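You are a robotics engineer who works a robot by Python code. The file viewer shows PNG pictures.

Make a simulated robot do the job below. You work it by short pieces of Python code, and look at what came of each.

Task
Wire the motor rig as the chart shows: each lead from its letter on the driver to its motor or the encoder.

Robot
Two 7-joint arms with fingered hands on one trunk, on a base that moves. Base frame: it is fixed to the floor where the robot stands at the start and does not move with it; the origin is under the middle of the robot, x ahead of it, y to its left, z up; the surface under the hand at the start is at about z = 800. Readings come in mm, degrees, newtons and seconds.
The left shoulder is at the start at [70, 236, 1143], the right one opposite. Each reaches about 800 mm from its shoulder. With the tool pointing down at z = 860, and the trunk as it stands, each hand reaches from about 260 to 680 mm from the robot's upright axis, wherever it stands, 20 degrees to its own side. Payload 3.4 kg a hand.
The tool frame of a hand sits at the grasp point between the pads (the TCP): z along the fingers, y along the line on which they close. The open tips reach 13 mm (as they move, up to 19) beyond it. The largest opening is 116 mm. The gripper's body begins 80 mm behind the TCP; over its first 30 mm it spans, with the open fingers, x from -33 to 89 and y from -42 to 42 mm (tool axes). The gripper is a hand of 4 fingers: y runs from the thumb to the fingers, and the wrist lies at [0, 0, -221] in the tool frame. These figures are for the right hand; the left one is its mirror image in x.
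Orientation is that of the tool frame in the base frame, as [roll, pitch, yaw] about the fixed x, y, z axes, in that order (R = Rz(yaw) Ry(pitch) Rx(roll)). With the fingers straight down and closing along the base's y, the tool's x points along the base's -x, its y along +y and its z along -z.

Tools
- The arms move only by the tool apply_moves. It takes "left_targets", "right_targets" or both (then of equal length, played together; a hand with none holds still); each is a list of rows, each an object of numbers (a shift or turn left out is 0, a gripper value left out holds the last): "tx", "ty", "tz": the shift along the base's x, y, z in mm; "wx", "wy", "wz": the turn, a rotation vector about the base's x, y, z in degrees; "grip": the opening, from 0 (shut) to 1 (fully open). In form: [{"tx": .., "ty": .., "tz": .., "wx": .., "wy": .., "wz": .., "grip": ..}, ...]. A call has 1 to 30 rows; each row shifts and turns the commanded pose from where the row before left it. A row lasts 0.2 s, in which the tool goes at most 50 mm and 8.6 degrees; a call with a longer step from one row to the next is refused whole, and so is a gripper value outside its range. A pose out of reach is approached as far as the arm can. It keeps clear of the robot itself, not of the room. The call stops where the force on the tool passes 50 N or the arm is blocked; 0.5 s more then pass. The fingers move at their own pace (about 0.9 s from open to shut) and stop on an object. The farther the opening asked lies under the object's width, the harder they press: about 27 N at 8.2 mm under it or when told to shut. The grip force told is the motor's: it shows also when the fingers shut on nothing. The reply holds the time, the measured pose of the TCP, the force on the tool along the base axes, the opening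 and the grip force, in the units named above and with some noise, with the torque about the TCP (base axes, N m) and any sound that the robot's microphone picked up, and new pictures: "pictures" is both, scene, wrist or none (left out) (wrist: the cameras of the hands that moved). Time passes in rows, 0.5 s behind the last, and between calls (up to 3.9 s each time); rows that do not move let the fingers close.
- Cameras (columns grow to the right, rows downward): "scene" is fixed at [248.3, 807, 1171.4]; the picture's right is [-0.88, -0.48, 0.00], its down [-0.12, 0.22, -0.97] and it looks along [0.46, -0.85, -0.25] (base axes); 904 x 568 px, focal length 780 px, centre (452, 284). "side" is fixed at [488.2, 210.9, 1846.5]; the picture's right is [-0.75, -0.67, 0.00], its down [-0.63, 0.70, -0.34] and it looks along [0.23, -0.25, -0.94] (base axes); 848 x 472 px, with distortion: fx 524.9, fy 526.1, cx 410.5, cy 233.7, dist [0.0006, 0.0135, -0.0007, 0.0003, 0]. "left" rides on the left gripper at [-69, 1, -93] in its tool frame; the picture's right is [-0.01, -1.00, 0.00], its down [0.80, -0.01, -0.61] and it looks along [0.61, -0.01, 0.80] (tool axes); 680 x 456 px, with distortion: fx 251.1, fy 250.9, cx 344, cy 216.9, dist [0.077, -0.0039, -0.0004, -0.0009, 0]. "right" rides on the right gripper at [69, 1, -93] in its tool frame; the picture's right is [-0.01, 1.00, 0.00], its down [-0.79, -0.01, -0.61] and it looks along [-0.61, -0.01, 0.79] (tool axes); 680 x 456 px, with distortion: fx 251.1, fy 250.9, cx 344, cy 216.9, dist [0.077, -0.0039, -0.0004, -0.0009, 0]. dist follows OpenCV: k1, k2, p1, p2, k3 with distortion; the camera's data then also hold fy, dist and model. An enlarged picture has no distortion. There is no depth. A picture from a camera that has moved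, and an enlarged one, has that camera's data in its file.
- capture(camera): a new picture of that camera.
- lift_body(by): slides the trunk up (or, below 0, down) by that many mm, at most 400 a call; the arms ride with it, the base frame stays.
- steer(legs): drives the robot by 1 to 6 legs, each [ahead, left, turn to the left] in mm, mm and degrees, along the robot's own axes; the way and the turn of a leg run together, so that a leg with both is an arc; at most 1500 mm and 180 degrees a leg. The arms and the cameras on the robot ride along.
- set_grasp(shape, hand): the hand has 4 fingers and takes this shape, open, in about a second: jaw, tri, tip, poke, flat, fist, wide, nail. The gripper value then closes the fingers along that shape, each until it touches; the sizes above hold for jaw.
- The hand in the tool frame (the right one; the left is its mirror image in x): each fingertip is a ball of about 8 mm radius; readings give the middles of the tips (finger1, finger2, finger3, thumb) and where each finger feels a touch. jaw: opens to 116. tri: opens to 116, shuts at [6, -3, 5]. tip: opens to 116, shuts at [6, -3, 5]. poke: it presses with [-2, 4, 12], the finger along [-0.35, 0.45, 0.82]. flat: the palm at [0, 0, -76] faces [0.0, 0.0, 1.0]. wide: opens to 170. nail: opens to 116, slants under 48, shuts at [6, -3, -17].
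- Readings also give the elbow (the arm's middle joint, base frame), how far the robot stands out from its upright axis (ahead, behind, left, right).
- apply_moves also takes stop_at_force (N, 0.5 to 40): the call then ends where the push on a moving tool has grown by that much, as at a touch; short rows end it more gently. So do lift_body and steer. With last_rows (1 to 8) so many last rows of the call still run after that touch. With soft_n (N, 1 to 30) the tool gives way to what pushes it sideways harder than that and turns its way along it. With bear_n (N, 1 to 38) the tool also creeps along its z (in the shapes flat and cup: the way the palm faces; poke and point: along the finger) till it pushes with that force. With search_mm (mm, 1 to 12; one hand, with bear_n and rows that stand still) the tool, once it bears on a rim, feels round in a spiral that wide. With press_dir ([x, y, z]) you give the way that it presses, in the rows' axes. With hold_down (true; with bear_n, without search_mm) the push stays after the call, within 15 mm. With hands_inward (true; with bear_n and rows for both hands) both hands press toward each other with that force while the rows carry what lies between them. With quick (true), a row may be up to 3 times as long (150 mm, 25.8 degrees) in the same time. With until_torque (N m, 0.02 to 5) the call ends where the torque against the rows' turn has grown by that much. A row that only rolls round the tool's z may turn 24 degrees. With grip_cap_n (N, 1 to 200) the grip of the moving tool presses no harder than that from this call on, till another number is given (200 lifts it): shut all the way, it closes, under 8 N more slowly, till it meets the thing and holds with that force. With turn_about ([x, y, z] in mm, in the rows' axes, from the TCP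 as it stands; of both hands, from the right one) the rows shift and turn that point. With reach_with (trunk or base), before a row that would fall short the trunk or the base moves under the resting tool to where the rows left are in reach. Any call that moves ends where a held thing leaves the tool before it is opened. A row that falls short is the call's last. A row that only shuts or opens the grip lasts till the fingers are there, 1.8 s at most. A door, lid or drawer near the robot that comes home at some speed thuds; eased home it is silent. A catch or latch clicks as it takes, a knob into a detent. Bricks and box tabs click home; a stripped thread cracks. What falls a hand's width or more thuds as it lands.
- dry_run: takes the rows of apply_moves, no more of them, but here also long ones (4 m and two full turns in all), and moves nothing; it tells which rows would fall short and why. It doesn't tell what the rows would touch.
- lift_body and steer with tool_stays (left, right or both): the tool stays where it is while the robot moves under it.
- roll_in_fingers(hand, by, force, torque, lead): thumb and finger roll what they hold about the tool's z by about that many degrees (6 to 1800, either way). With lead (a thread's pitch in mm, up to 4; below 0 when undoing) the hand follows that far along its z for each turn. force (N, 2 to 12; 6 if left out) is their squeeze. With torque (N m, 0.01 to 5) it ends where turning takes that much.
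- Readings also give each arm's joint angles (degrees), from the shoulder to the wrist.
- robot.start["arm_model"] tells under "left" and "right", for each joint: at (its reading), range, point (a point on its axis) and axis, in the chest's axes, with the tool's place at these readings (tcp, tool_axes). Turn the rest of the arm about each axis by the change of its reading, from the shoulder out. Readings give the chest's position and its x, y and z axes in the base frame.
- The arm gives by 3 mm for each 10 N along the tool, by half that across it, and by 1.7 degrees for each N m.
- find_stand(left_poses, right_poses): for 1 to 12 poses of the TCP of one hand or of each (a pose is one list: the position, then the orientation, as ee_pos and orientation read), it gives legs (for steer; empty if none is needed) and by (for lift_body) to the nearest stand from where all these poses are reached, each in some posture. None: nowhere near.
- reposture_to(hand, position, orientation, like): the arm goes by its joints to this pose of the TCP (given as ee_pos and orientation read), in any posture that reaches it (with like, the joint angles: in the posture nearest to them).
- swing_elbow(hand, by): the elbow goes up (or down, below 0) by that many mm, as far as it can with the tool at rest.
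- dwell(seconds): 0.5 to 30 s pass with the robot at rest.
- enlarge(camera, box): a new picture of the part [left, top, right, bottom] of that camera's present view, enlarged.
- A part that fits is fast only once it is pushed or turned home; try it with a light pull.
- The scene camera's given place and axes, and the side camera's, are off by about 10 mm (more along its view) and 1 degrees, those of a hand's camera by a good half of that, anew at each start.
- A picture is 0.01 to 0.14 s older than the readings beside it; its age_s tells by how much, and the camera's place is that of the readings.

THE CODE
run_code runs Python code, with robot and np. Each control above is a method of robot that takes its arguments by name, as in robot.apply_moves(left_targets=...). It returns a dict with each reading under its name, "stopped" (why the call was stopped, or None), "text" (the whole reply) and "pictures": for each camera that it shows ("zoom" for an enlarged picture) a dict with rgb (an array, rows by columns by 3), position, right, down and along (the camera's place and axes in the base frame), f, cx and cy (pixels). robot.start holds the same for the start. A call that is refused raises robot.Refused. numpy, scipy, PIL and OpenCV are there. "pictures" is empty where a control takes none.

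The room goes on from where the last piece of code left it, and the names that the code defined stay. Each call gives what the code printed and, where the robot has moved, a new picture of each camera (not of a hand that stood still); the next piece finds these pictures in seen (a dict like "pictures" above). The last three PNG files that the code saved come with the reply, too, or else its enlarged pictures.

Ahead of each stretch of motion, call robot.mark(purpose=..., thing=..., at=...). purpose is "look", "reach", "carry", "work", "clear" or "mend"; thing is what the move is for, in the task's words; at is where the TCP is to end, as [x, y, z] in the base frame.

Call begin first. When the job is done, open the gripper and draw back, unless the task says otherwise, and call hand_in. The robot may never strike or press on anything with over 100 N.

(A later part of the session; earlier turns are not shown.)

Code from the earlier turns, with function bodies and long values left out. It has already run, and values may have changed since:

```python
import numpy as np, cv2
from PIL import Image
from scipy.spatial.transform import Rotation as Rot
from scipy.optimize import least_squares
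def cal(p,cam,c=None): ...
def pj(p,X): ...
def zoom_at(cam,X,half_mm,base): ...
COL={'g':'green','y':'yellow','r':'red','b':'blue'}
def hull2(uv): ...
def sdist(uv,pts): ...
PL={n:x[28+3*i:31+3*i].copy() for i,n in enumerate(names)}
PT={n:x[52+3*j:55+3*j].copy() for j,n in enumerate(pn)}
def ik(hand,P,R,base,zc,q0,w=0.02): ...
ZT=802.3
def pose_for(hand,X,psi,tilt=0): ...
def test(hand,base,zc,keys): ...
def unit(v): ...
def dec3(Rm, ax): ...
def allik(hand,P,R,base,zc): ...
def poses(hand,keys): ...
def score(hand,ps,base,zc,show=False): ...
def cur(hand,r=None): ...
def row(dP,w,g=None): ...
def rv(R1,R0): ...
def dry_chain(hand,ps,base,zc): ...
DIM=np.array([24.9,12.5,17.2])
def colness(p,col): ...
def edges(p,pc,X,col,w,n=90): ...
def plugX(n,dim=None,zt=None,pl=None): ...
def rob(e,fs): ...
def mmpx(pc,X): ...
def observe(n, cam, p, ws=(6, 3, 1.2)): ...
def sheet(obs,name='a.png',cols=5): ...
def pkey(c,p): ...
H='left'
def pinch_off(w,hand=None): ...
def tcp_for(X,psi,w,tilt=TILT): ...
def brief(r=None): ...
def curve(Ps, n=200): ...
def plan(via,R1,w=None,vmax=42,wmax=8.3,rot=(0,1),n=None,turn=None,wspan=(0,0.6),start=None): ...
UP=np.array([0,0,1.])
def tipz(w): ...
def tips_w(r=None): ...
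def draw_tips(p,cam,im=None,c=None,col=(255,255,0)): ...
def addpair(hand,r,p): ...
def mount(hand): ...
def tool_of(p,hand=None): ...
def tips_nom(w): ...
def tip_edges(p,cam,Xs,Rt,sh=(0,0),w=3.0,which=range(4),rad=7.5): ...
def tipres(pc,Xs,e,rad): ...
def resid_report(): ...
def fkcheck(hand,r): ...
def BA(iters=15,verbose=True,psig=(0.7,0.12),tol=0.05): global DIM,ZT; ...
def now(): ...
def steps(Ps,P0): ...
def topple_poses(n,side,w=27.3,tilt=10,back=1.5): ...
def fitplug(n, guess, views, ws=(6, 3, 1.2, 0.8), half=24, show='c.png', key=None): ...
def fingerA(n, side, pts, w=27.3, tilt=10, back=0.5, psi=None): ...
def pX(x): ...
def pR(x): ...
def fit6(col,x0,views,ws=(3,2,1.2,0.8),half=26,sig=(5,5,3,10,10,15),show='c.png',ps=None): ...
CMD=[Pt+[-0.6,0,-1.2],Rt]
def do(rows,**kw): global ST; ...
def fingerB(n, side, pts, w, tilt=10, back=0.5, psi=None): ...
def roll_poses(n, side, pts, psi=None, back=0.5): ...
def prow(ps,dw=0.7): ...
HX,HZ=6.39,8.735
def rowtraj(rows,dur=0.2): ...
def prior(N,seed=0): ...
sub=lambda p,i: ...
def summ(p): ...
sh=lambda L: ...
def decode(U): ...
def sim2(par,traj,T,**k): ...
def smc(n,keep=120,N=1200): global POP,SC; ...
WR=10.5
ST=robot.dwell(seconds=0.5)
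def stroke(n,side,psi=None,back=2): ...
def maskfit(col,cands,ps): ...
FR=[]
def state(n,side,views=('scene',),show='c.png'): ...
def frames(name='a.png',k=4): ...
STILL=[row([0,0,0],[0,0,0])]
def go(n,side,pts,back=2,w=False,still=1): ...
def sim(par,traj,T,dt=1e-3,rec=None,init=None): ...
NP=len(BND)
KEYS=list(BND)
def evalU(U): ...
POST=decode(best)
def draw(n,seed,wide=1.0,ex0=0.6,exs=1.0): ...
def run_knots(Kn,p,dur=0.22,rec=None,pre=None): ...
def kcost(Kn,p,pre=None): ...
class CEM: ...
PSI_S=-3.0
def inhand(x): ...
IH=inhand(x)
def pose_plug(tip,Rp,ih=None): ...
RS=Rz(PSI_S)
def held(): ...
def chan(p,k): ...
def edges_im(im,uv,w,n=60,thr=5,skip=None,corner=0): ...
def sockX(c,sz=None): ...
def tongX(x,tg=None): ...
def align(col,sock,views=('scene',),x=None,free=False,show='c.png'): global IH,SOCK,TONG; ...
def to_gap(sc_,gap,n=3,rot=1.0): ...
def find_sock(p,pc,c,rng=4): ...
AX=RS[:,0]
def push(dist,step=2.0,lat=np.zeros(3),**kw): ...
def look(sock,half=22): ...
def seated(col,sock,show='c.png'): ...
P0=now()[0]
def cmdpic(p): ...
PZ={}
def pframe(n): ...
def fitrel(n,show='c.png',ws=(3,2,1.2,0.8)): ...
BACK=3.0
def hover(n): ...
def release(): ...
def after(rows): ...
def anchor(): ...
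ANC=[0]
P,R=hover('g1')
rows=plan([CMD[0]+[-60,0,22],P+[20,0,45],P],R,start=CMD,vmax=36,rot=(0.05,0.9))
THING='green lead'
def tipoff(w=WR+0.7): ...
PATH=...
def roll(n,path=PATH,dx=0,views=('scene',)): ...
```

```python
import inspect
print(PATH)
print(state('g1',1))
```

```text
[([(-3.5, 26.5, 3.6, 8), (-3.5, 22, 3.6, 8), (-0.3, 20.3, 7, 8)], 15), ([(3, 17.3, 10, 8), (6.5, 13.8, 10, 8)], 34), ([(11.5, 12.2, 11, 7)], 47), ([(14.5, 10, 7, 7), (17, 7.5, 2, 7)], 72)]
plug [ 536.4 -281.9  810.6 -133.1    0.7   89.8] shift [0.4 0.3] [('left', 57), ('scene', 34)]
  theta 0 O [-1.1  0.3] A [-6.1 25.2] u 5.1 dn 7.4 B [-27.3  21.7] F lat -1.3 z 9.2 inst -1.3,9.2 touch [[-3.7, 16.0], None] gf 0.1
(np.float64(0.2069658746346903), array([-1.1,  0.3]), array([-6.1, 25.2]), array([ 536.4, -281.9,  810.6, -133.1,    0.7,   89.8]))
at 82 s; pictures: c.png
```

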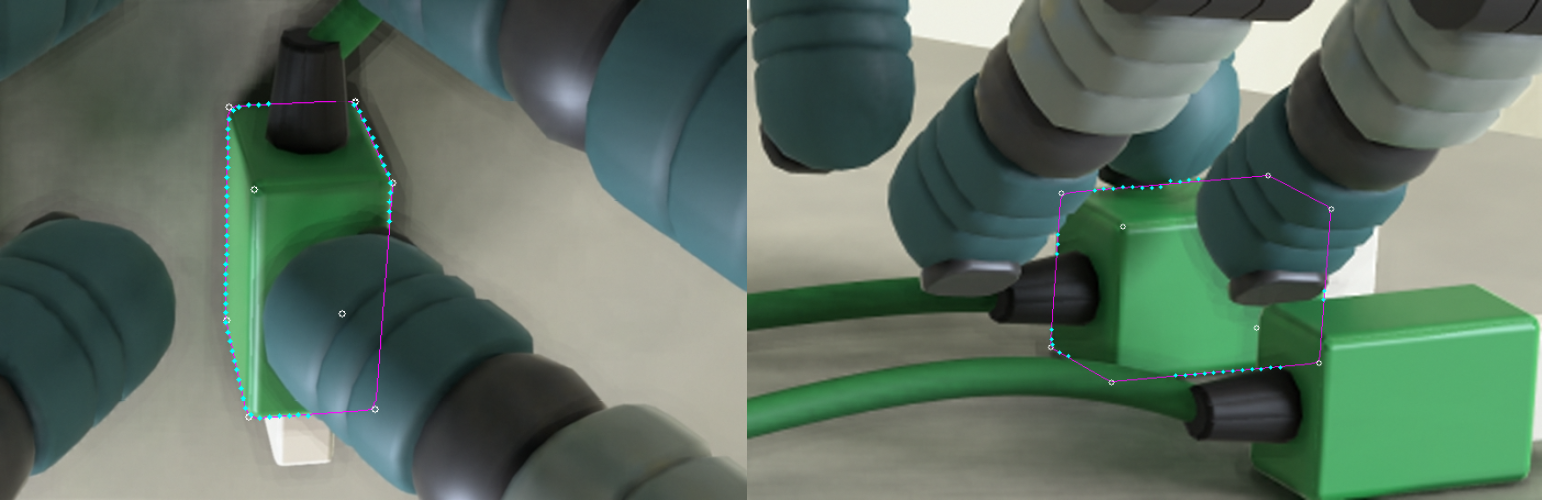

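```python
robot.mark(purpose='work',thing='green lead',at=roll_poses('g1',1,[(17.4,7.5,2,WR,7)],back=BACK)[0][0].round().tolist())
FR.clear()
go('g1',1,[(2,20.0,8,WR,8),(4,19.3,9.5,WR,8)],back=BACK,still=1)
th,O,A,x=state('g1',1)
```

```text
actual-cmd [-0.34, -0.94, 1.83] [-0.46, -0.11, -0.16] reading-actual [-0.7, -0.2, 0.7]
plug [ 541.6 -286.1  812.4 -134.5   -8.9   71.6] shift [ 0.5 -0.3] [('left', 47), ('scene', 27)]
  theta 18 O [2.5 0.5] A [ 9.6 21.7] u -0.1 dn 4.9 B [-20.5  18. ] F lat 1.0 z 4.7 inst 1.0,4.7 touch [[5.4, 16.7], None] gf 0.1
at 83 s; pictures: scene, left, side, c.png
```

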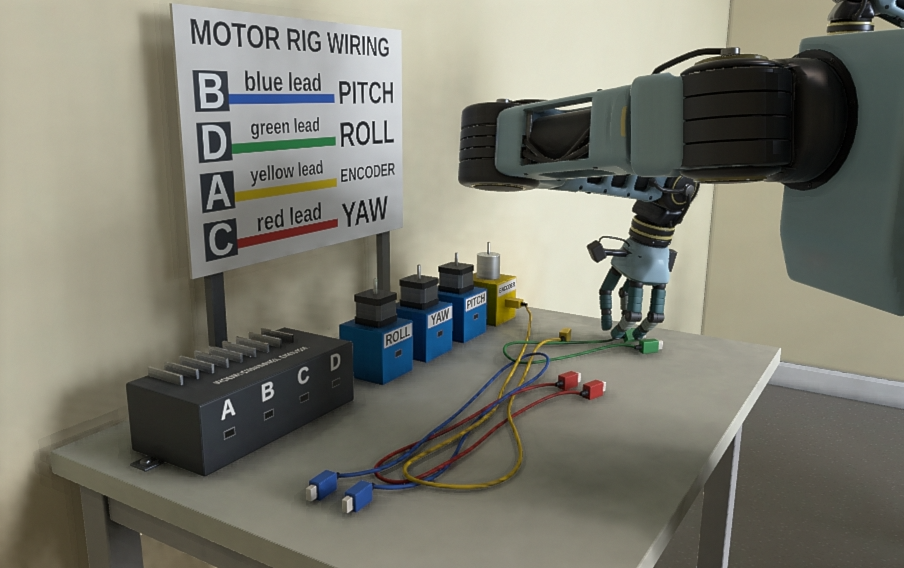

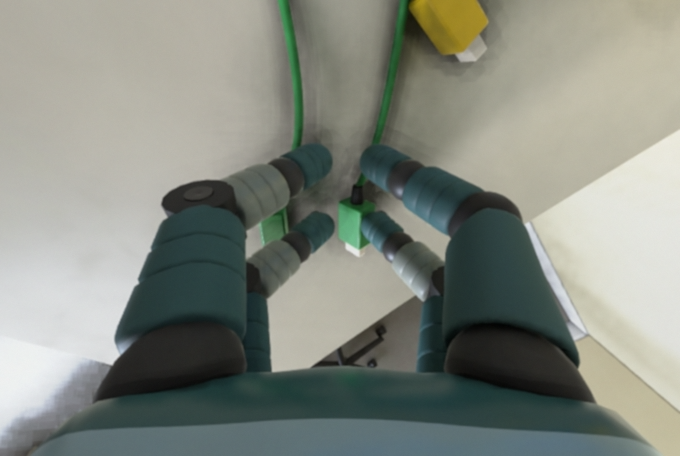

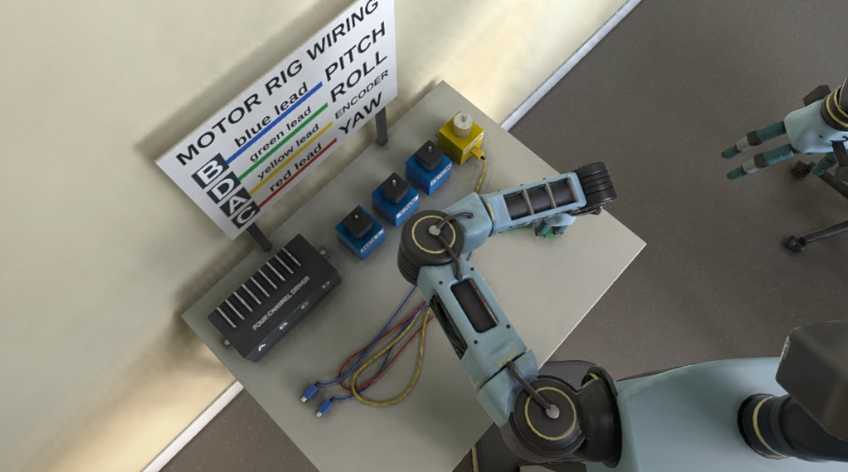

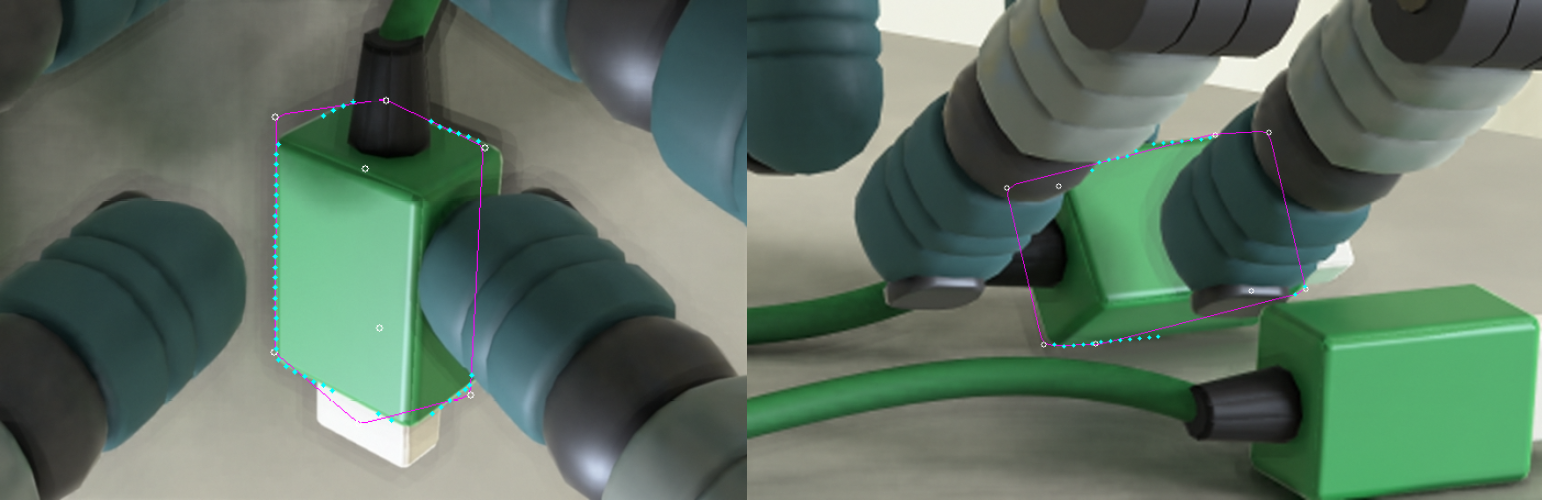

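```python
print(HX,HZ,DIM)
def state2(n,th0,side=1,ox=0,views=('scene',),show='c.png'):
    c,a,l=pframe(n); Pt,Rt=now(); ctr=c+side*l*6+UP*10
    ps=[(cm,zoom_at(cm,ctr,24,robot.capture(camera=cm)['pictures'][cm])) for cm in (H,)+tuple(views)]
    t=np.radians(th0); ce=np.array([ox,0])-np.array([HX*np.cos(t)-HZ*np.sin(t),-HX*np.sin(t)-HZ*np.cos(t)])
    x=np.array([*(c+side*l*(ce[0]+HX)+UP*ce[1]),PL[n][2],0,side*(90-th0)])
    x=fit6(COL[n[0]],x,None,ws=(2,1.5,1.0,0.7),ps=ps,show=show,sig=(3,3,1,4,1.5,6))
    f=lambda X:np.array([(X-c)@l*side-HX,X[2]-ZT]); ft=np.array(ST[H+'_fingertips'])@Rt.T+Pt; iA,iB=((2,1) if side>0 else (1,2))
    th=90-side*x[5]; t=np.radians(th); ce=f(x[:3]); O=ce+np.array([HX*np.cos(t)-HZ*np.sin(t),-HX*np.sin(t)-HZ*np.cos(t)])
    A=f(ft[iA]); u=(A-O)@[-np.cos(t),np.sin(t)]; dn=(A-O)@[np.sin(t),np.cos(t)]-2*HZ; F=np.array(ST.get(H+'_mean force',ST[H+'_force']))
    tc=ST.get(H+'_touch'); tc=[None if (tc is None or tc[i] is None or isinstance(tc[i],str)) else f(Pt+Rt@np.array(tc[i])).round(1).tolist() for i in (iA,iB)]
    print(f'  theta {th:.0f} O {O} A {A} u {u:.1f} dn {dn:.1f} B {f(ft[iB])} F lat {F@l*side:.1f} z {F[2]:.1f} inst {np.array(ST[H+"_force"])@l*side:.1f},{ST[H+"_force"][2]} touch {tc} gf {ST[H+"_grip_force"]}')
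    FR.append(np.array(Image.open(show))); return th,O,A,x
th,O,A,x=state2('g1',38,ox=-1)
```

```text
6.39 8.735 [25.6 12.8 17.5]
plug [ 541.2 -291.3  811.3 -133.4   -0.3   53. ] shift [0.1 0.8] [('left', 23), ('scene', 7)]
  theta 37 O [ 2.4 -1.1] A [ 8.5 21.8] u 8.9 dn 4.6 B [-21.6  18.2] F lat 1.0 z 4.7 inst 1.0,4.7 touch [[4.3, 16.9], None] gf 0.1
at 84 s; pictures: c.png
```

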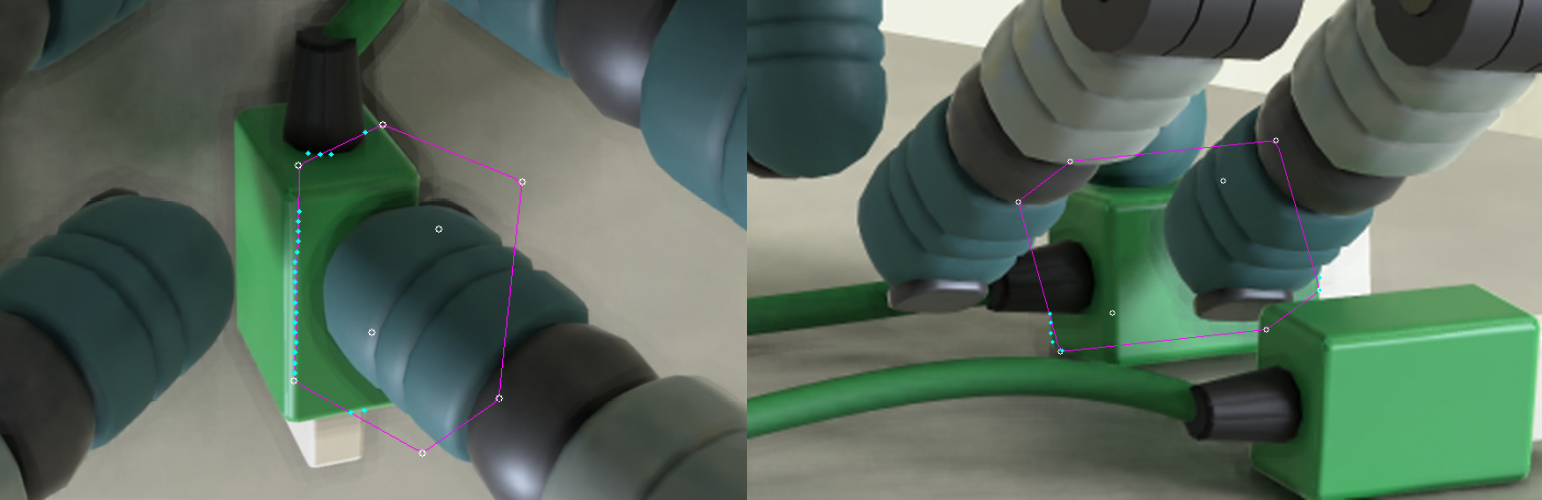

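```python
th,O,A,x=state('g1',1)
print(ST['text'])
```

```text
plug [ 537.9 -283.3  810.7 -132.6    0.1   82.1] shift [ 0.7 -0.2] [('left', 62), ('scene', 35)]
  theta 8 O [-0.3 -0.4] A [ 8.5 21.8] u -5.7 dn 5.8 B [-21.6  18.2] F lat 1.0 z 4.7 inst 1.0,4.7 touch [[4.3, 16.9], None] gf 0.1
clock: 83.3
left_ee_pos: [548.3, -265.1, 828.8]
left_orientation: [-170.0, 7.6, -132.0]
left_force: [1.0, -0.4, 4.7]
left_moment: [-0.12, -0.03, 0.02]
left_width: 11.8
left_grip_force: 0.1
left_shape: jaw
left_fingertips: [[-18.9, 13.5, 4.1], [18.3, 11.8, 4.1], [19.0, -18.5, 5.6], [-18.9, -13.7, 5.1]]
left_touch: [-, -, [19.1, -13.5, 9.8], -]
left_joint angles: [82.0, 32.4, -97.4, 104.7, -111.2, 85.8, 78.1]
left_elbow: [623.1, 19.3, 1099.4]
right_ee_pos: [307.0, -453.5, 1094.5]
right_orientation: [-180.0, -0.1, 134.3]
right_force: [0.0, 1.2, 0.5]
right_moment: [-0.02, -0.02, -0.02]
right_width: 116.0
right_grip_force: 0.1
right_shape: jaw
right_fingertips: [[19.1, 66.2, 5.3], [-18.9, 65.6, 5.1], [-19.2, -66.0, 5.8], [19.6, -66.0, 4.1]]
right_joint angles: [98.2, 46.8, -67.8, 103.4, -77.0, 115.8, 150.8]
right_elbow: [36.8, -497.1, 1180.4]
left joints allow a turn about the tool's z of: [250.0, -100.0]
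trunk travel left (down, up): [-645.0, 295.0]
robot x, y, heading: [143.4, -8.0, -45.7]
stands out: [515.0, 263.0, 420.0, 491.0]
chest position: [147.0, -10.6, 1137.8]
chest axes: [[0.6971, -0.7169, -0.0027], [0.7169, 0.6971, 0.0006], [0.0015, -0.0023, 1.0]]
at 84 s; pictures: c.png
```

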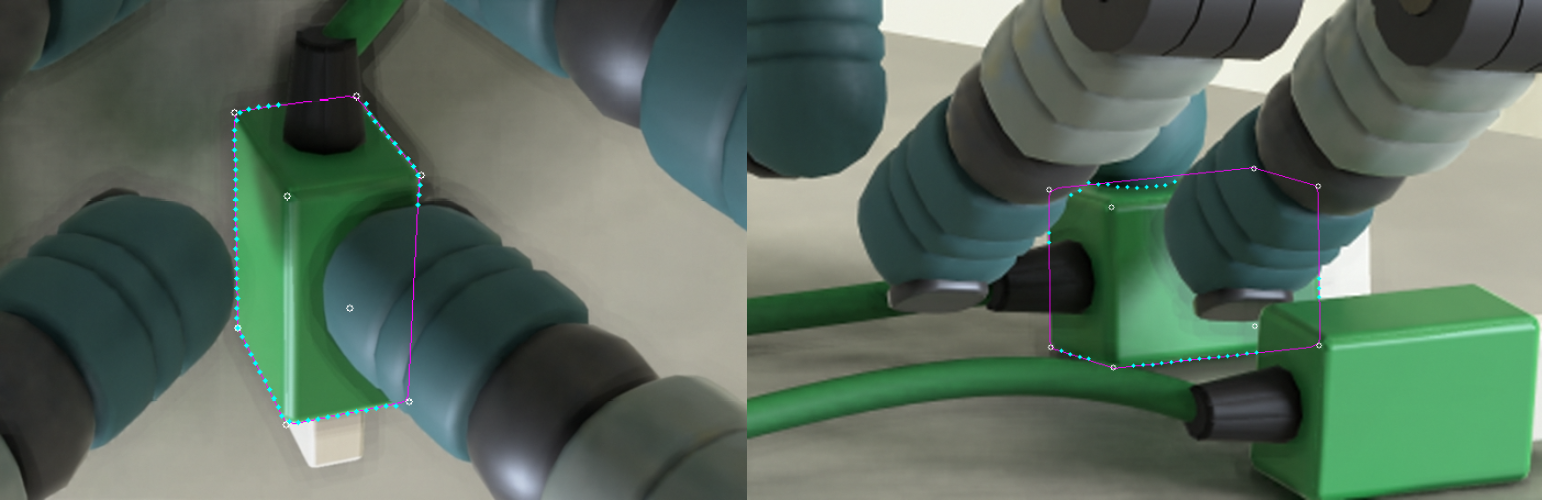

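```python
ST=robot.dwell(seconds=0.5)
print([l for l in ST['text'].split('\n') if l.startswith('left')])
th,O,A,x=state('g1',1)
```

```text
['left_ee_pos: [548.1, -263.4, 828.5]', 'left_orientation: [-170.2, 7.8, -132.1]', 'left_force: [0.5, 0.8, 3.2]', 'left_mean force: [-0.14, 0.1, 3.02]', 'left_moment: [-0.06, 0.02, 0.0]', 'left_width: 11.7', 'left_grip_force: 0.1', 'left_shape: jaw', 'left_fingertips: [[-18.9, 13.5, 4.1], [18.3, 11.8, 4.1], [18.2, -13.4, 4.7], [-18.9, -13.7, 5.1]]', 'left_touch: [-, -, [19.6, -10.3, 10.9], -]', 'left_joint angles: [82.0, 32.3, -97.4, 104.8, -111.1, 85.9, 78.1]', 'left_elbow: [623.1, 19.3, 1099.4]']
plug [ 539.  -284.3  811.4 -132.5    0.1   73.8] shift [ 0.  -0.1] [('left', 61), ('scene', 34)]
  theta 16 O [-0.2 -0.3] A [ 3.4 21.8] u 2.8 dn 4.8 B [-21.6  18.1] F lat -0.2 z 3.0 inst -0.2,3.2 touch [[1.4, 15.0], None] gf 0.1
at 85 s; pictures: scene, side, c.png
```

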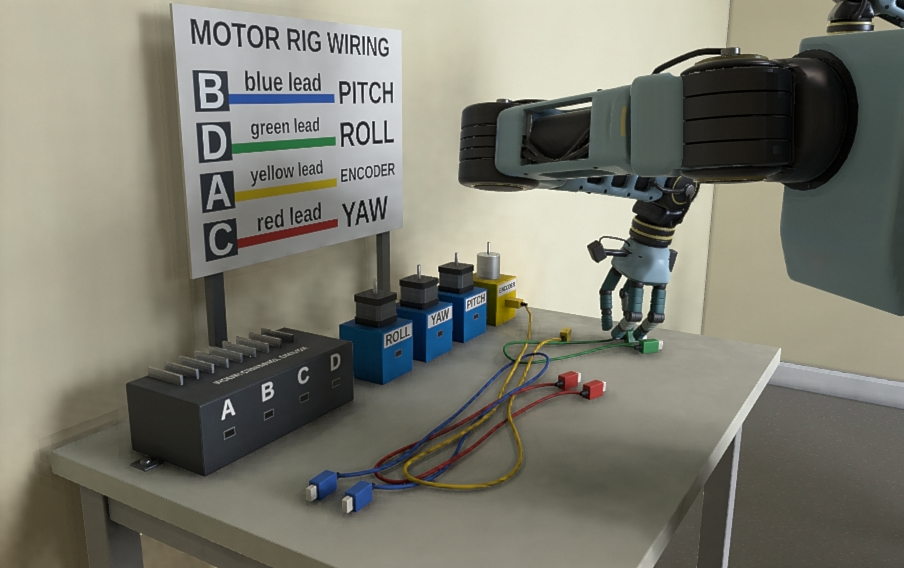

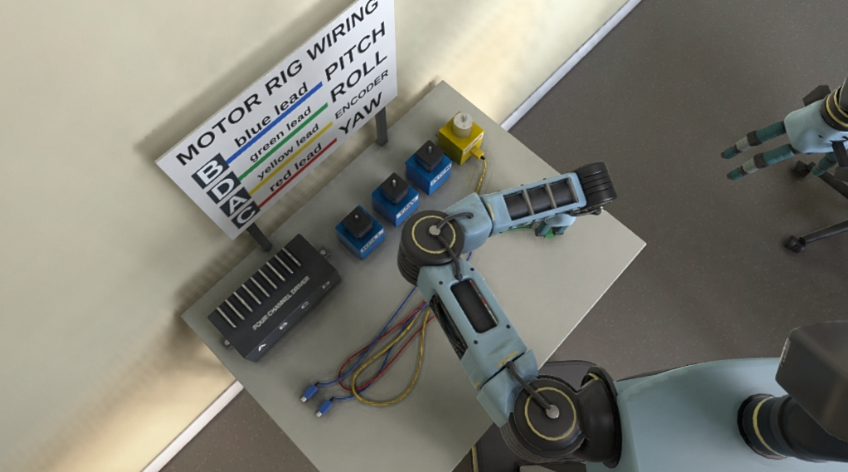

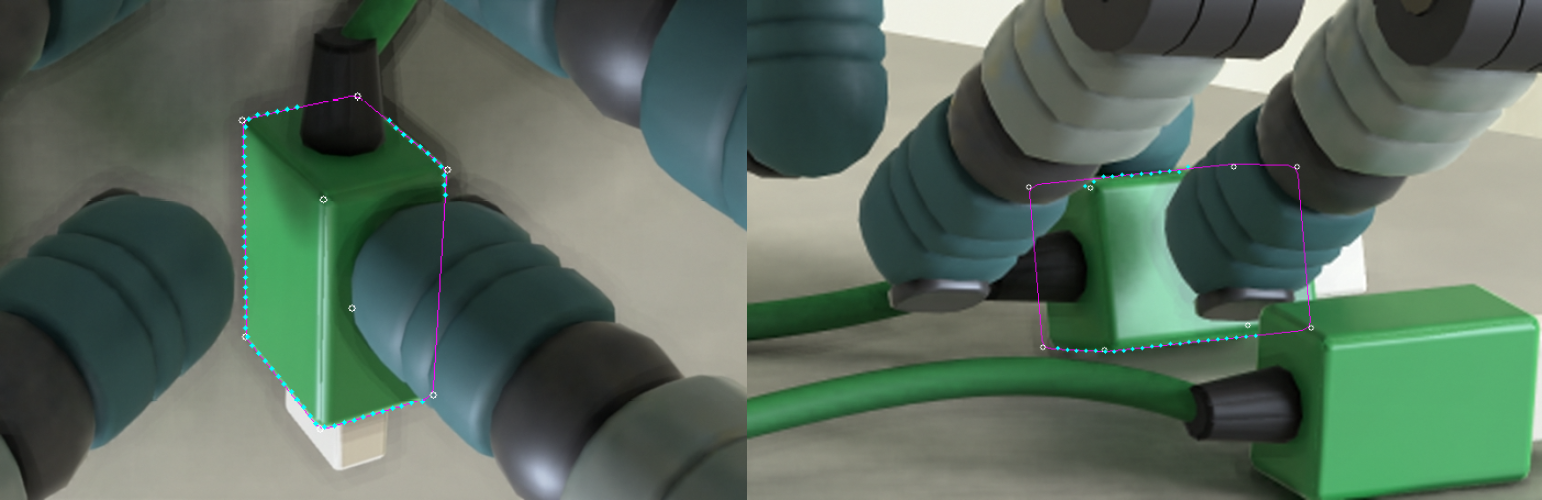

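```python
import types
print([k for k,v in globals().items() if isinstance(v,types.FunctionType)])
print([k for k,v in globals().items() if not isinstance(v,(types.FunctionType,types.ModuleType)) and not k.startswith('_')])
src=inspect.getsourcefile(go); print(src)
import linecache
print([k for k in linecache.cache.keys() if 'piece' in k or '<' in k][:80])
try:
    import mujoco; print('mujoco',mujoco.__version__)
except Exception as e: print(e)
```

```text
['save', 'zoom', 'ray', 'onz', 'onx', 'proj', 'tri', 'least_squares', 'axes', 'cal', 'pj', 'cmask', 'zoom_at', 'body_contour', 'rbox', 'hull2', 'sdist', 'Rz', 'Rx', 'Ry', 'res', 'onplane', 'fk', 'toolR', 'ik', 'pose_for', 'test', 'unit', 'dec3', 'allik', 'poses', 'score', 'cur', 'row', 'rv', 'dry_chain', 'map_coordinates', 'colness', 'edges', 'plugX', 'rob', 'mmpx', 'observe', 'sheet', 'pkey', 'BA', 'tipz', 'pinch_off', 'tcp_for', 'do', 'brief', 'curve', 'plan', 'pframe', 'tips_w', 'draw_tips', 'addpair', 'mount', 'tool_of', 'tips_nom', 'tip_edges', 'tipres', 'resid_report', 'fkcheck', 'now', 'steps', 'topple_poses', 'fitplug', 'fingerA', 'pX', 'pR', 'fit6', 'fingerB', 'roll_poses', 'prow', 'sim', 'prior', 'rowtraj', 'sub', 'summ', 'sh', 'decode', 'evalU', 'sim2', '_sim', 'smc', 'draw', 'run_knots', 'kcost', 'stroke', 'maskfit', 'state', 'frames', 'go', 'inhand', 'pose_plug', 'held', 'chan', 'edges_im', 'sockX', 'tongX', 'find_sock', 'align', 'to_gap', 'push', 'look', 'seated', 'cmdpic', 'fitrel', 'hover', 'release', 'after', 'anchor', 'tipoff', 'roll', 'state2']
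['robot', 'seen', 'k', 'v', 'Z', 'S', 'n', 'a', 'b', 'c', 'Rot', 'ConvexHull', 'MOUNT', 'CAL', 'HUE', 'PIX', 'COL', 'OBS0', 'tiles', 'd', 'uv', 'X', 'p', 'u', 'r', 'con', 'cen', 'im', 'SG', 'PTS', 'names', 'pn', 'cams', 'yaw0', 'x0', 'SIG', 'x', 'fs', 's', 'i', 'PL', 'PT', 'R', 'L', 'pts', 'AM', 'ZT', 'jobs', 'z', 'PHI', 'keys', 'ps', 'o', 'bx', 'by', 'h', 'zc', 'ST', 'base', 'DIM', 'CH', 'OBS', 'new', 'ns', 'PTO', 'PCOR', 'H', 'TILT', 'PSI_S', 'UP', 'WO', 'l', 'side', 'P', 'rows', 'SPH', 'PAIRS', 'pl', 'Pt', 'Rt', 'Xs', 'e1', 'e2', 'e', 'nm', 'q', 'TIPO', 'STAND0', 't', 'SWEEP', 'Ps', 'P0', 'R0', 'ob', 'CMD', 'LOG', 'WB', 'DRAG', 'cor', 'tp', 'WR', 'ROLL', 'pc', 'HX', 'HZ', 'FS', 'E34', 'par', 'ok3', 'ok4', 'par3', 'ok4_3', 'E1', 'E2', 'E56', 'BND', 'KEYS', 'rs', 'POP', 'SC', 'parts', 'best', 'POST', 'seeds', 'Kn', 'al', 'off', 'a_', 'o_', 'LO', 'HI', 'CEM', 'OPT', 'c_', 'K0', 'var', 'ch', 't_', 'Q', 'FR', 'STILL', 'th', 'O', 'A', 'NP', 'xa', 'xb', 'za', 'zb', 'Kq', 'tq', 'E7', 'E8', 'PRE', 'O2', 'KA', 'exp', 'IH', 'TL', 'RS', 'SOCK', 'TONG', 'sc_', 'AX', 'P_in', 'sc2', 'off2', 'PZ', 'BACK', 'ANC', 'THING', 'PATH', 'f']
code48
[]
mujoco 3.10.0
at 85 s; pictures: none, as the robot has not moved
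```

```python
summ({k:POST[k][:100] for k in KEYS[:NP]})
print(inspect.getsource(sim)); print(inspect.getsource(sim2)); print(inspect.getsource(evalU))
for k in ['OPT','PRE','KA','K0','E7','E8','E1','E2','E34','E56']:
    print(k, str(globals()[k])[:900])
```

```text
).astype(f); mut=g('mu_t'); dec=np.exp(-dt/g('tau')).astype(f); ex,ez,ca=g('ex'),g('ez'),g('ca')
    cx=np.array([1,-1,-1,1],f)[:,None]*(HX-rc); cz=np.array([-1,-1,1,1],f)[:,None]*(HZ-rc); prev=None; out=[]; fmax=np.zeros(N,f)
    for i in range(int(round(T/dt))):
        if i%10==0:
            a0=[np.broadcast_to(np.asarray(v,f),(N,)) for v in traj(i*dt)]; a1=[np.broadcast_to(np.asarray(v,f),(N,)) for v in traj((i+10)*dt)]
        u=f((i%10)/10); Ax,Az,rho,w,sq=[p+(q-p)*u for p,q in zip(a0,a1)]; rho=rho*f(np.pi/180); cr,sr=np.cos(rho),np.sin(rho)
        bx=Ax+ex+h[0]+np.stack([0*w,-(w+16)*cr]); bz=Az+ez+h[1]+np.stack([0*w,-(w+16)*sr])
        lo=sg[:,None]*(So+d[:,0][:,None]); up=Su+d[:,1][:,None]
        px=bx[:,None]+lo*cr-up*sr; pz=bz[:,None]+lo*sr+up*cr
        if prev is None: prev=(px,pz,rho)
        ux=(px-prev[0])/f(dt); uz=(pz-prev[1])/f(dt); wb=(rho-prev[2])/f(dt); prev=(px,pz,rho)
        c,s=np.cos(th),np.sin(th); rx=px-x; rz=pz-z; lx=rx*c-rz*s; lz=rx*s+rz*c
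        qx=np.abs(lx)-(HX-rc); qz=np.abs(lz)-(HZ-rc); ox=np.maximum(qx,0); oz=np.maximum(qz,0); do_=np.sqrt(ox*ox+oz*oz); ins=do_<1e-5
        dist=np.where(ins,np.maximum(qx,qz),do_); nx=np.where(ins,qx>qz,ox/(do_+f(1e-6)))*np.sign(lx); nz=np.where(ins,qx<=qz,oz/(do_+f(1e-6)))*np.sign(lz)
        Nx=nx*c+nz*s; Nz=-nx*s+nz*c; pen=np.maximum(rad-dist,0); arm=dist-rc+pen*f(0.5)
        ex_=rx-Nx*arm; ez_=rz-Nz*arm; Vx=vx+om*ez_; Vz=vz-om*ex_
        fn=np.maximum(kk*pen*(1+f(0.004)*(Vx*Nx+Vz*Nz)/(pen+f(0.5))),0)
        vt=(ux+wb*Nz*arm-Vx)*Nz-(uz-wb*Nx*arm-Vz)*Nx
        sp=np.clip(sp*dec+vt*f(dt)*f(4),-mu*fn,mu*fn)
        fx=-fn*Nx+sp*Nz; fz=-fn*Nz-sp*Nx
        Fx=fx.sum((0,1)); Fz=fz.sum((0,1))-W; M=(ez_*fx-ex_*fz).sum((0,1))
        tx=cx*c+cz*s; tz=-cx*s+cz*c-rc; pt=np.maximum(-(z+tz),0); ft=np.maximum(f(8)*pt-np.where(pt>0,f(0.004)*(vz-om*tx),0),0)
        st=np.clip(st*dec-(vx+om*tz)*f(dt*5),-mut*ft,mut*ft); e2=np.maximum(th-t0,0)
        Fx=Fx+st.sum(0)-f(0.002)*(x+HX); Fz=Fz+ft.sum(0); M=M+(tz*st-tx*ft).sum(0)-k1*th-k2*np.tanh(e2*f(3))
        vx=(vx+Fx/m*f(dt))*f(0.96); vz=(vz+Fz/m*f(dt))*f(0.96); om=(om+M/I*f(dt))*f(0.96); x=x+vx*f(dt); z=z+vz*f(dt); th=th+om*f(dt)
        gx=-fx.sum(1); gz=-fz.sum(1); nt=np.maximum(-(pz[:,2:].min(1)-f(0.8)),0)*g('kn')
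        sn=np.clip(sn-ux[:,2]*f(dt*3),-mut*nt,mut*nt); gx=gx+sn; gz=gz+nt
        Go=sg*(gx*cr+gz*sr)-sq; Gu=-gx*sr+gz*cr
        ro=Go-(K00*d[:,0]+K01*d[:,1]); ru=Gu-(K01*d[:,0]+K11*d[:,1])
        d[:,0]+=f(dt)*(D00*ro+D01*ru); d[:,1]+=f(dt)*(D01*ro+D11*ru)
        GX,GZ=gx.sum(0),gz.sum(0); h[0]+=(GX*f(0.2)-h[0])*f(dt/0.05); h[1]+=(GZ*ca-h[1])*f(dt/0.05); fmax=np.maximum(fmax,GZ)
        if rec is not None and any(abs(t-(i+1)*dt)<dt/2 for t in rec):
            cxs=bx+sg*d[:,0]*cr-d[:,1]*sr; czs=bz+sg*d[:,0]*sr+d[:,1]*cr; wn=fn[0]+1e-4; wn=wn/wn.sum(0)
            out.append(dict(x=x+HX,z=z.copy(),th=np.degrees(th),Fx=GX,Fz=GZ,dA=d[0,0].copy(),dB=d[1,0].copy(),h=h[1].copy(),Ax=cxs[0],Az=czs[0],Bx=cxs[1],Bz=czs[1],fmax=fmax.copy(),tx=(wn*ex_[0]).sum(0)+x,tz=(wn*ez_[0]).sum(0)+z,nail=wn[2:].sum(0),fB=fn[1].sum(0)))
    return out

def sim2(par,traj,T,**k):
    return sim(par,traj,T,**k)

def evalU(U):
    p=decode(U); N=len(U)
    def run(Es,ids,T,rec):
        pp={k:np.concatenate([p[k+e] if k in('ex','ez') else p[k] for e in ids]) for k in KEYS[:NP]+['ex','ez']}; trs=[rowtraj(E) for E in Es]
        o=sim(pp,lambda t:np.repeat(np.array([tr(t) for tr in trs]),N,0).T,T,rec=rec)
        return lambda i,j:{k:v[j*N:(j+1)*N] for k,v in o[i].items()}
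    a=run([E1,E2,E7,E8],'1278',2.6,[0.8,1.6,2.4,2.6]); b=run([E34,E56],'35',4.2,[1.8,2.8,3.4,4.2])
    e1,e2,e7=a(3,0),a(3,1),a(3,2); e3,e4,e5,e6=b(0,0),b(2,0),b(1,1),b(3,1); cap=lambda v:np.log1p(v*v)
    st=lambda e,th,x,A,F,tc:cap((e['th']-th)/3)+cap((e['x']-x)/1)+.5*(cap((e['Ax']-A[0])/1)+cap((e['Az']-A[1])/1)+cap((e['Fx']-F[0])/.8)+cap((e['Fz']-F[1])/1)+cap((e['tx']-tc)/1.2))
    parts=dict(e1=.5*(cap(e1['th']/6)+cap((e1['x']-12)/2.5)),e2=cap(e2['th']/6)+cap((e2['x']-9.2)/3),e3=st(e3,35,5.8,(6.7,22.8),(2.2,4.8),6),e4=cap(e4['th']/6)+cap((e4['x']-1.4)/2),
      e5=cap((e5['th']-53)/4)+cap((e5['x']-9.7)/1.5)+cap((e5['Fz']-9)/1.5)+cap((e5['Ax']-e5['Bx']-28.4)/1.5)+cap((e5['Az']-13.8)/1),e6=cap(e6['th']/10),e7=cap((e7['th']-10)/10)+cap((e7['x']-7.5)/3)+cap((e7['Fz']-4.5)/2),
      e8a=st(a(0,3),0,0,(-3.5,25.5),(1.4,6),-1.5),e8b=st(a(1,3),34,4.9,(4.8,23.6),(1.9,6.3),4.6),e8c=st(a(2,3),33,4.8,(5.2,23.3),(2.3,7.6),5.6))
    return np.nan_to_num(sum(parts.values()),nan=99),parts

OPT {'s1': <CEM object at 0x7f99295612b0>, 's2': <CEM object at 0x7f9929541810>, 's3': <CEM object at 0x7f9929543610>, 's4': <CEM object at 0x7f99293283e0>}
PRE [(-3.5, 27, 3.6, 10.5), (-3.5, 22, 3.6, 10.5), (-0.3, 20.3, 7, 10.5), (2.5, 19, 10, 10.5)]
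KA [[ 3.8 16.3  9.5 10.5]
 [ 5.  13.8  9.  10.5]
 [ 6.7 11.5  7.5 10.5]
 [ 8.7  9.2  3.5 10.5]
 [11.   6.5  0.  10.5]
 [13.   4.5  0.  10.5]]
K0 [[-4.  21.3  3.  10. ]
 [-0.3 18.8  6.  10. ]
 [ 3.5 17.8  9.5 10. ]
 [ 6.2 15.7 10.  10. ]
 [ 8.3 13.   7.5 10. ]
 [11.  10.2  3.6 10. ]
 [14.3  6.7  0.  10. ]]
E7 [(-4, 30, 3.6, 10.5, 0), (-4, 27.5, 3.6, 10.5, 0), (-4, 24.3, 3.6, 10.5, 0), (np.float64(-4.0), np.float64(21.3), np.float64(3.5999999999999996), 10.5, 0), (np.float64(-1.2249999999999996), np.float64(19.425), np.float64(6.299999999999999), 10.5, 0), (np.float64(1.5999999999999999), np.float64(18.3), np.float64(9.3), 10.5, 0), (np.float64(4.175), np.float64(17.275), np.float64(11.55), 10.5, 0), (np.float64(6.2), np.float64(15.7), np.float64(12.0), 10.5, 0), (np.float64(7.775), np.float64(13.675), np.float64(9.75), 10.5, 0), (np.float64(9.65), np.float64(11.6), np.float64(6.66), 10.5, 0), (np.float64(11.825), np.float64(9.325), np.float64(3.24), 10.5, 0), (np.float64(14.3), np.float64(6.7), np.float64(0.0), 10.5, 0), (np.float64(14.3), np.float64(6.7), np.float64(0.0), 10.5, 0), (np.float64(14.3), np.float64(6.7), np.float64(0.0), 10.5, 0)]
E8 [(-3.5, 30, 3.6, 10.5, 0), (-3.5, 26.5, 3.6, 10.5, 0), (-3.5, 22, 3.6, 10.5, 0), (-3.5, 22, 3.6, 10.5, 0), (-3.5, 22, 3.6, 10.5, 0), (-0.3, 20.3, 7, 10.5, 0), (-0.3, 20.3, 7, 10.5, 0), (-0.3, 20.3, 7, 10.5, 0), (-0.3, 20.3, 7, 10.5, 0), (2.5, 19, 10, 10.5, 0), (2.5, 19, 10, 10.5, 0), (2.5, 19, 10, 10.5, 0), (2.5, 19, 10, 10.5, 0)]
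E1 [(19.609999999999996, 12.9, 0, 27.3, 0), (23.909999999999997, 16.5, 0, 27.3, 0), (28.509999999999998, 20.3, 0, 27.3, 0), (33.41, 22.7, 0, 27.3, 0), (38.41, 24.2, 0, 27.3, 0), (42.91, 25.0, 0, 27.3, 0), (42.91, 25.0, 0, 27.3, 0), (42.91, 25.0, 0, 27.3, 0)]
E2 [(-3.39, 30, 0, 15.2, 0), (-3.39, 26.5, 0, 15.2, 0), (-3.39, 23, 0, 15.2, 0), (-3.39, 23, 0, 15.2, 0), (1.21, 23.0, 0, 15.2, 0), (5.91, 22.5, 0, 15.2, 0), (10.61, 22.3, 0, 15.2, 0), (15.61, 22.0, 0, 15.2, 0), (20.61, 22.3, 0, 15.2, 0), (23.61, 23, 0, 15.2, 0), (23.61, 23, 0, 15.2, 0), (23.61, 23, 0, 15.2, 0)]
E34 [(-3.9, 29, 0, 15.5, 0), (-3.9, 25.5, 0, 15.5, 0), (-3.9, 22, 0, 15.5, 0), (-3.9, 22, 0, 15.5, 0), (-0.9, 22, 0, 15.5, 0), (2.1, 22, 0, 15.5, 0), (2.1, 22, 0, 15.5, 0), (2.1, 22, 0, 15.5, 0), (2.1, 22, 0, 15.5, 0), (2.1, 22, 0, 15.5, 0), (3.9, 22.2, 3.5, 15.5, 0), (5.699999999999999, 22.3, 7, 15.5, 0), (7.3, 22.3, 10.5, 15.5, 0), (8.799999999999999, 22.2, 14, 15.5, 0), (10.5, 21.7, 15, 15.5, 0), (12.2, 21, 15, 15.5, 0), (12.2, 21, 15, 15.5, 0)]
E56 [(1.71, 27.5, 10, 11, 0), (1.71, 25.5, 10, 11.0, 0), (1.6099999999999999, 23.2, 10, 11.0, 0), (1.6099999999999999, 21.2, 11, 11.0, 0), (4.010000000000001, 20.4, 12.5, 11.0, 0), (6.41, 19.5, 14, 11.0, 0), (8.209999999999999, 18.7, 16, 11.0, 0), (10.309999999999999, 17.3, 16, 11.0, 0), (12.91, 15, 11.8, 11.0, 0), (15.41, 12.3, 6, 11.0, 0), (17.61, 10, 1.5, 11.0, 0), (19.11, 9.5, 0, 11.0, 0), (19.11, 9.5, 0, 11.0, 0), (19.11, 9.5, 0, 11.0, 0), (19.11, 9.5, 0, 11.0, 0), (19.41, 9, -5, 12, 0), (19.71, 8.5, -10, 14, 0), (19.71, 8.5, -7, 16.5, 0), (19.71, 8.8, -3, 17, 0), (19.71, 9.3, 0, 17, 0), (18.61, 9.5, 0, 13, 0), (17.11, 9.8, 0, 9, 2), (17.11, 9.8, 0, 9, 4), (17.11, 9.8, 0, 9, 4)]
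at 85 s; pictures: none, as the robot has not moved
```

```python
import time,os
summ({k:POST[k][:100] for k in KEYS[:NP]})
s=inspect.getsource(sim); print(s[:1500])
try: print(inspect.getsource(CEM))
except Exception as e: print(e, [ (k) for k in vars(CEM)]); 
print(os.cpu_count(), IH)
import shutil; print(shutil.which('gcc'),shutil.which('cc'),shutil.which('g++'))
try:
    import numba; print('numba')
except Exception as e: print(e)
```

```text
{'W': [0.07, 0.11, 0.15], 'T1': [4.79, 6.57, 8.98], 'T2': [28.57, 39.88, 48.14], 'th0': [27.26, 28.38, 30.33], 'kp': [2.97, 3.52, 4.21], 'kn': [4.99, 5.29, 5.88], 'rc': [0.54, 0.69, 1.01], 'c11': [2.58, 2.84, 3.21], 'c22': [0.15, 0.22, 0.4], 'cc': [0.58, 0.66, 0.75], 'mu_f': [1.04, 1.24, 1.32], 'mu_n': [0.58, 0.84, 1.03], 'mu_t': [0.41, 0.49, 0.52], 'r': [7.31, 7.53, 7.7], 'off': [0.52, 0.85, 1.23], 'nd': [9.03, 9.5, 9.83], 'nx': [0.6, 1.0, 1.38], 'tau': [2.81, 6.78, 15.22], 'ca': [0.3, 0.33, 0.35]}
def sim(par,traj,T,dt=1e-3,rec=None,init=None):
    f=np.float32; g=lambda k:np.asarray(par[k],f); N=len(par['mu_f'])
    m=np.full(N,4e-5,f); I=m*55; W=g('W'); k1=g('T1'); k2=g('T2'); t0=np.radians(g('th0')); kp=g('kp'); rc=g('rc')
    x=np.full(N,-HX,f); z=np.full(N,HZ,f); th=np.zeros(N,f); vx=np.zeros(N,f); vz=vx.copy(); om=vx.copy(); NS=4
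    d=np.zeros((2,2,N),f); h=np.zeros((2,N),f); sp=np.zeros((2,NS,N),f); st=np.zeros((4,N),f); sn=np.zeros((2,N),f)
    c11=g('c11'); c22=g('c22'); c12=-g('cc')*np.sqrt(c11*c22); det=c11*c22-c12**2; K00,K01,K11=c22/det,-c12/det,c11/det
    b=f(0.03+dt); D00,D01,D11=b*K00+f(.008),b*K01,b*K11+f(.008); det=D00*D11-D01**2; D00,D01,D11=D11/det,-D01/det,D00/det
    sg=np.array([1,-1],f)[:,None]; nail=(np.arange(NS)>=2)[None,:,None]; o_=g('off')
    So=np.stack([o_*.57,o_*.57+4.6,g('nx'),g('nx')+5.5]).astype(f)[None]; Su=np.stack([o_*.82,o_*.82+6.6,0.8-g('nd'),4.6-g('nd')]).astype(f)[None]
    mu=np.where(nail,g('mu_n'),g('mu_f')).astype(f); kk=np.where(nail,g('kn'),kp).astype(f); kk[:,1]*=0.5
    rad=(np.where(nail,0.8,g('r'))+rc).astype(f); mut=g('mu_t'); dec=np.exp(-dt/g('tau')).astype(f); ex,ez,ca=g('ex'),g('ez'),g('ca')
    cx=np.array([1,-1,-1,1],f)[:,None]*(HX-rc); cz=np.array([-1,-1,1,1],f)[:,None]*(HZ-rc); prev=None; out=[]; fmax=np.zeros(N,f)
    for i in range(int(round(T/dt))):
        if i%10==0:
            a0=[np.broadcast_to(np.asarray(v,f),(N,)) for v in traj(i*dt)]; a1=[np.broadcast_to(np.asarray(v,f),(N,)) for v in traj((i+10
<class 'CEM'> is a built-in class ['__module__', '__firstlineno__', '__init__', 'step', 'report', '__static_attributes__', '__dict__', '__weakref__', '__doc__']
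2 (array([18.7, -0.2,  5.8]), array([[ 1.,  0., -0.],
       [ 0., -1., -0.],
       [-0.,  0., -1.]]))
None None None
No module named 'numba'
at 85 s; pictures: none, as the robot has not moved
```

```python
W_=10.5
E10=[(-3.5,30,3.6),(-3.5,26.5,3.6),(-3.5,22,3.6),(-3.5,22,3.6),(-0.3,20.3,7),(-0.3,20.3,7),(2.5,19,10),(2.5,19,10),(3.8,16.3,9.5),(5,13.8,9),(6.7,11.5,7.5),(6.7,11.5,7.5),(6.7,11.5,7.5),(11.5,12.2,11),(11.5,12.2,11),(11.5,12.2,11),(14.5,10,7),(14.5,10,7),(17,7.5,2),(17,7.5,2),(17,7.5,2)]
E10=[(*e,W_,0) for e in E10]
p={k:POST[k][:100] for k in KEYS[:NP]}; p['ex']=POST['ex8'][:100]; p['ez']=POST['ez8'][:100]
t0=time.time(); o=sim(p,rowtraj(E10),4.0,rec=[0.6,1.0,1.4,2.4,3.0,3.4,4.0]); print(time.time()-t0)
for q in o: summ({k:q[k] for k in('th','x','Ax','Az','Bx','Bz','Fx','Fz','nail')})
E9=[(*e,W_,0) for e in [(-3.1,33,3.6),(-3.5,26.5,3.6),(-3.5,22,3.6),(-0.3,20.3,7),(-0.3,20.3,7),(-0.3,20.3,7),(-0.3,20.3,7),(2,20,8),(4,19.3,9.5),(4,19.3,9.5),(4,19.3,9.5),(4,19.3,9.5),(4,19.3,9.5)]]
for ex in (-3,-1.5,0):
    p['ex']=np.full(100,ex); o=sim(p,rowtraj(E9),2.4,rec=[1.2,2.4]); print('ex',ex)
    for q in o: summ({k:q[k] for k in('th','x','Ax','Az','Fx','Fz','nail','tx')})
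```

```text
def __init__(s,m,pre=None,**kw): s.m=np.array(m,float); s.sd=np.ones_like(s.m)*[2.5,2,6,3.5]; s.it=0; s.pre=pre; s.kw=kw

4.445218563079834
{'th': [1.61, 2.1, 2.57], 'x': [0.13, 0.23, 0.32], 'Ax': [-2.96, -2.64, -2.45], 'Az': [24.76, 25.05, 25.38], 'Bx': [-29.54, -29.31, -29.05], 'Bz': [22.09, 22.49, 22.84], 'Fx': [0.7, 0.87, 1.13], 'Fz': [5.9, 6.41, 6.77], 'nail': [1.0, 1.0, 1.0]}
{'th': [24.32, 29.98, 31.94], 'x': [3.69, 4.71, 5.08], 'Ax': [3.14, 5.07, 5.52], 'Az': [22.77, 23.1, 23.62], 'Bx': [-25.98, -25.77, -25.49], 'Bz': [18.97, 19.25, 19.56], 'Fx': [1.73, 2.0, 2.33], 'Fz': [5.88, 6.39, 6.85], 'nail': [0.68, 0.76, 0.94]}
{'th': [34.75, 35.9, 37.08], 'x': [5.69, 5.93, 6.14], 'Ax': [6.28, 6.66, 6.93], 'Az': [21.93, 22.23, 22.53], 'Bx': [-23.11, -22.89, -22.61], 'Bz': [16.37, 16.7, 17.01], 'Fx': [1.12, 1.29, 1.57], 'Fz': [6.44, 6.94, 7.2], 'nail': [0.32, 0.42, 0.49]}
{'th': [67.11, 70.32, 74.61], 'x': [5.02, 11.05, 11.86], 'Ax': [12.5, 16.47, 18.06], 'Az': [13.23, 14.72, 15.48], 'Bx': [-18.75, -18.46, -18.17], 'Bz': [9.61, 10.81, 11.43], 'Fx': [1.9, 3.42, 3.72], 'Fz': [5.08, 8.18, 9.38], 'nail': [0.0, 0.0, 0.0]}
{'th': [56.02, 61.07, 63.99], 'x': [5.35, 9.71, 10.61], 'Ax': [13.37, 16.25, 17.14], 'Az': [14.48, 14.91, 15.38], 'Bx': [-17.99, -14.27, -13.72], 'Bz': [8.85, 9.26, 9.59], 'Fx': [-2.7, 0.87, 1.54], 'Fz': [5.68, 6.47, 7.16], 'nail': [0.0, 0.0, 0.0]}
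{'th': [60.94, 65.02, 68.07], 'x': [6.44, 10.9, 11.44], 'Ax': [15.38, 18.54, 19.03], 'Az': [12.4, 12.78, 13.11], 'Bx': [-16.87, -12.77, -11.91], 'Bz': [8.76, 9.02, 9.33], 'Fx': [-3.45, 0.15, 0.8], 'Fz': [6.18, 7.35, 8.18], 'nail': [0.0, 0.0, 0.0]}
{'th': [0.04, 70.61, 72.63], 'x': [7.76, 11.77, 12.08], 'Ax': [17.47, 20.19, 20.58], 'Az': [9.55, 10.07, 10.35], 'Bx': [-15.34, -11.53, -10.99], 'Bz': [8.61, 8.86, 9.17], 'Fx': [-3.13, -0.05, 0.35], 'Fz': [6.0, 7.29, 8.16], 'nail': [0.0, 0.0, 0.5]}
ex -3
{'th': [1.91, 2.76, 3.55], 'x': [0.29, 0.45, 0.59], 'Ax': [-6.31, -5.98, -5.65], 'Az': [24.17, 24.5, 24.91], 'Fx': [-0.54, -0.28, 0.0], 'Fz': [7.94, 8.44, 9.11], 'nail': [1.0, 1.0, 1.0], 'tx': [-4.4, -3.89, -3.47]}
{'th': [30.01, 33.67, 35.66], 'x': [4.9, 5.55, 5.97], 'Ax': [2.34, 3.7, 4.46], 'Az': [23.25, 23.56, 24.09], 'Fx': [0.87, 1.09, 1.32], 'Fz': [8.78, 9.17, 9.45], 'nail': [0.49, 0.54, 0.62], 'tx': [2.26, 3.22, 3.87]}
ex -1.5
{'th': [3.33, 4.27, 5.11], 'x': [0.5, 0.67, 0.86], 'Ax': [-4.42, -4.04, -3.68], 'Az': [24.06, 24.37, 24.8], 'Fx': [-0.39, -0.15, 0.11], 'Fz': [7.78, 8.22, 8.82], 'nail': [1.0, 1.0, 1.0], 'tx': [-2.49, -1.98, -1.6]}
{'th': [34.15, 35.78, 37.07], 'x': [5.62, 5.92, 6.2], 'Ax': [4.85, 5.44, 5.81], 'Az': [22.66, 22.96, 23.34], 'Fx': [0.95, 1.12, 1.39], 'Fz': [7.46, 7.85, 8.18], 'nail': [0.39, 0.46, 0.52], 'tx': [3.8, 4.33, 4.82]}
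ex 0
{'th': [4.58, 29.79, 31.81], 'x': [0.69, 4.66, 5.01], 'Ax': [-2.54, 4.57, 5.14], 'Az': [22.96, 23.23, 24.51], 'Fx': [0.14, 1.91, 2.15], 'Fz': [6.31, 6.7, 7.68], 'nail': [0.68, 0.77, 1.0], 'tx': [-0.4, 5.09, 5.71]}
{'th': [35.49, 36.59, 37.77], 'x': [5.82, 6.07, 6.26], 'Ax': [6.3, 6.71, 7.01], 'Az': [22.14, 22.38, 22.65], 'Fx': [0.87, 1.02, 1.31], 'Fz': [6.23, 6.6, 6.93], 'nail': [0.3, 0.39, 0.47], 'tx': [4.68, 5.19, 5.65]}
at 85 s; pictures: none, as the robot has not moved
```

```python
FR.clear()
go('g1',1,[(5.3,17.5,10,WR,8),(6.8,15.5,10,WR,8)],back=BACK,still=2)
th,O,A,x=state('g1',1); print(ST['left_fingertips'],ST['left_touch'],ST['left_width'])
```

```text
actual-cmd [0.63, -0.78, 3.57] [-0.23, -0.27, -0.08] reading-actual [-0.9, -0.0, 1.4]
plug [ 543.  -287.1  810.5 -139.4   -2.6    2. ] shift [ 0.1 -0. ] [('left', 31), ('scene', 24)]
  theta 88 O [-7.6  2.2] A [11.6 19.8] u 16.9 dn 2.3 B [-17.   15.7] F lat 1.9 z 7.8 inst 3.8,6.9 touch [[6.8, 15.6], None] gf 0.0
[[-18.9, 13.5, 4.1], [18.3, 11.8, 4.1], [18.1, -17.1, 5.2], [-18.9, -13.7, 5.1]] [None, None, [18.9, -11.6, 8.4], None] 12.4
at 86 s; pictures: scene, side, c.png
```

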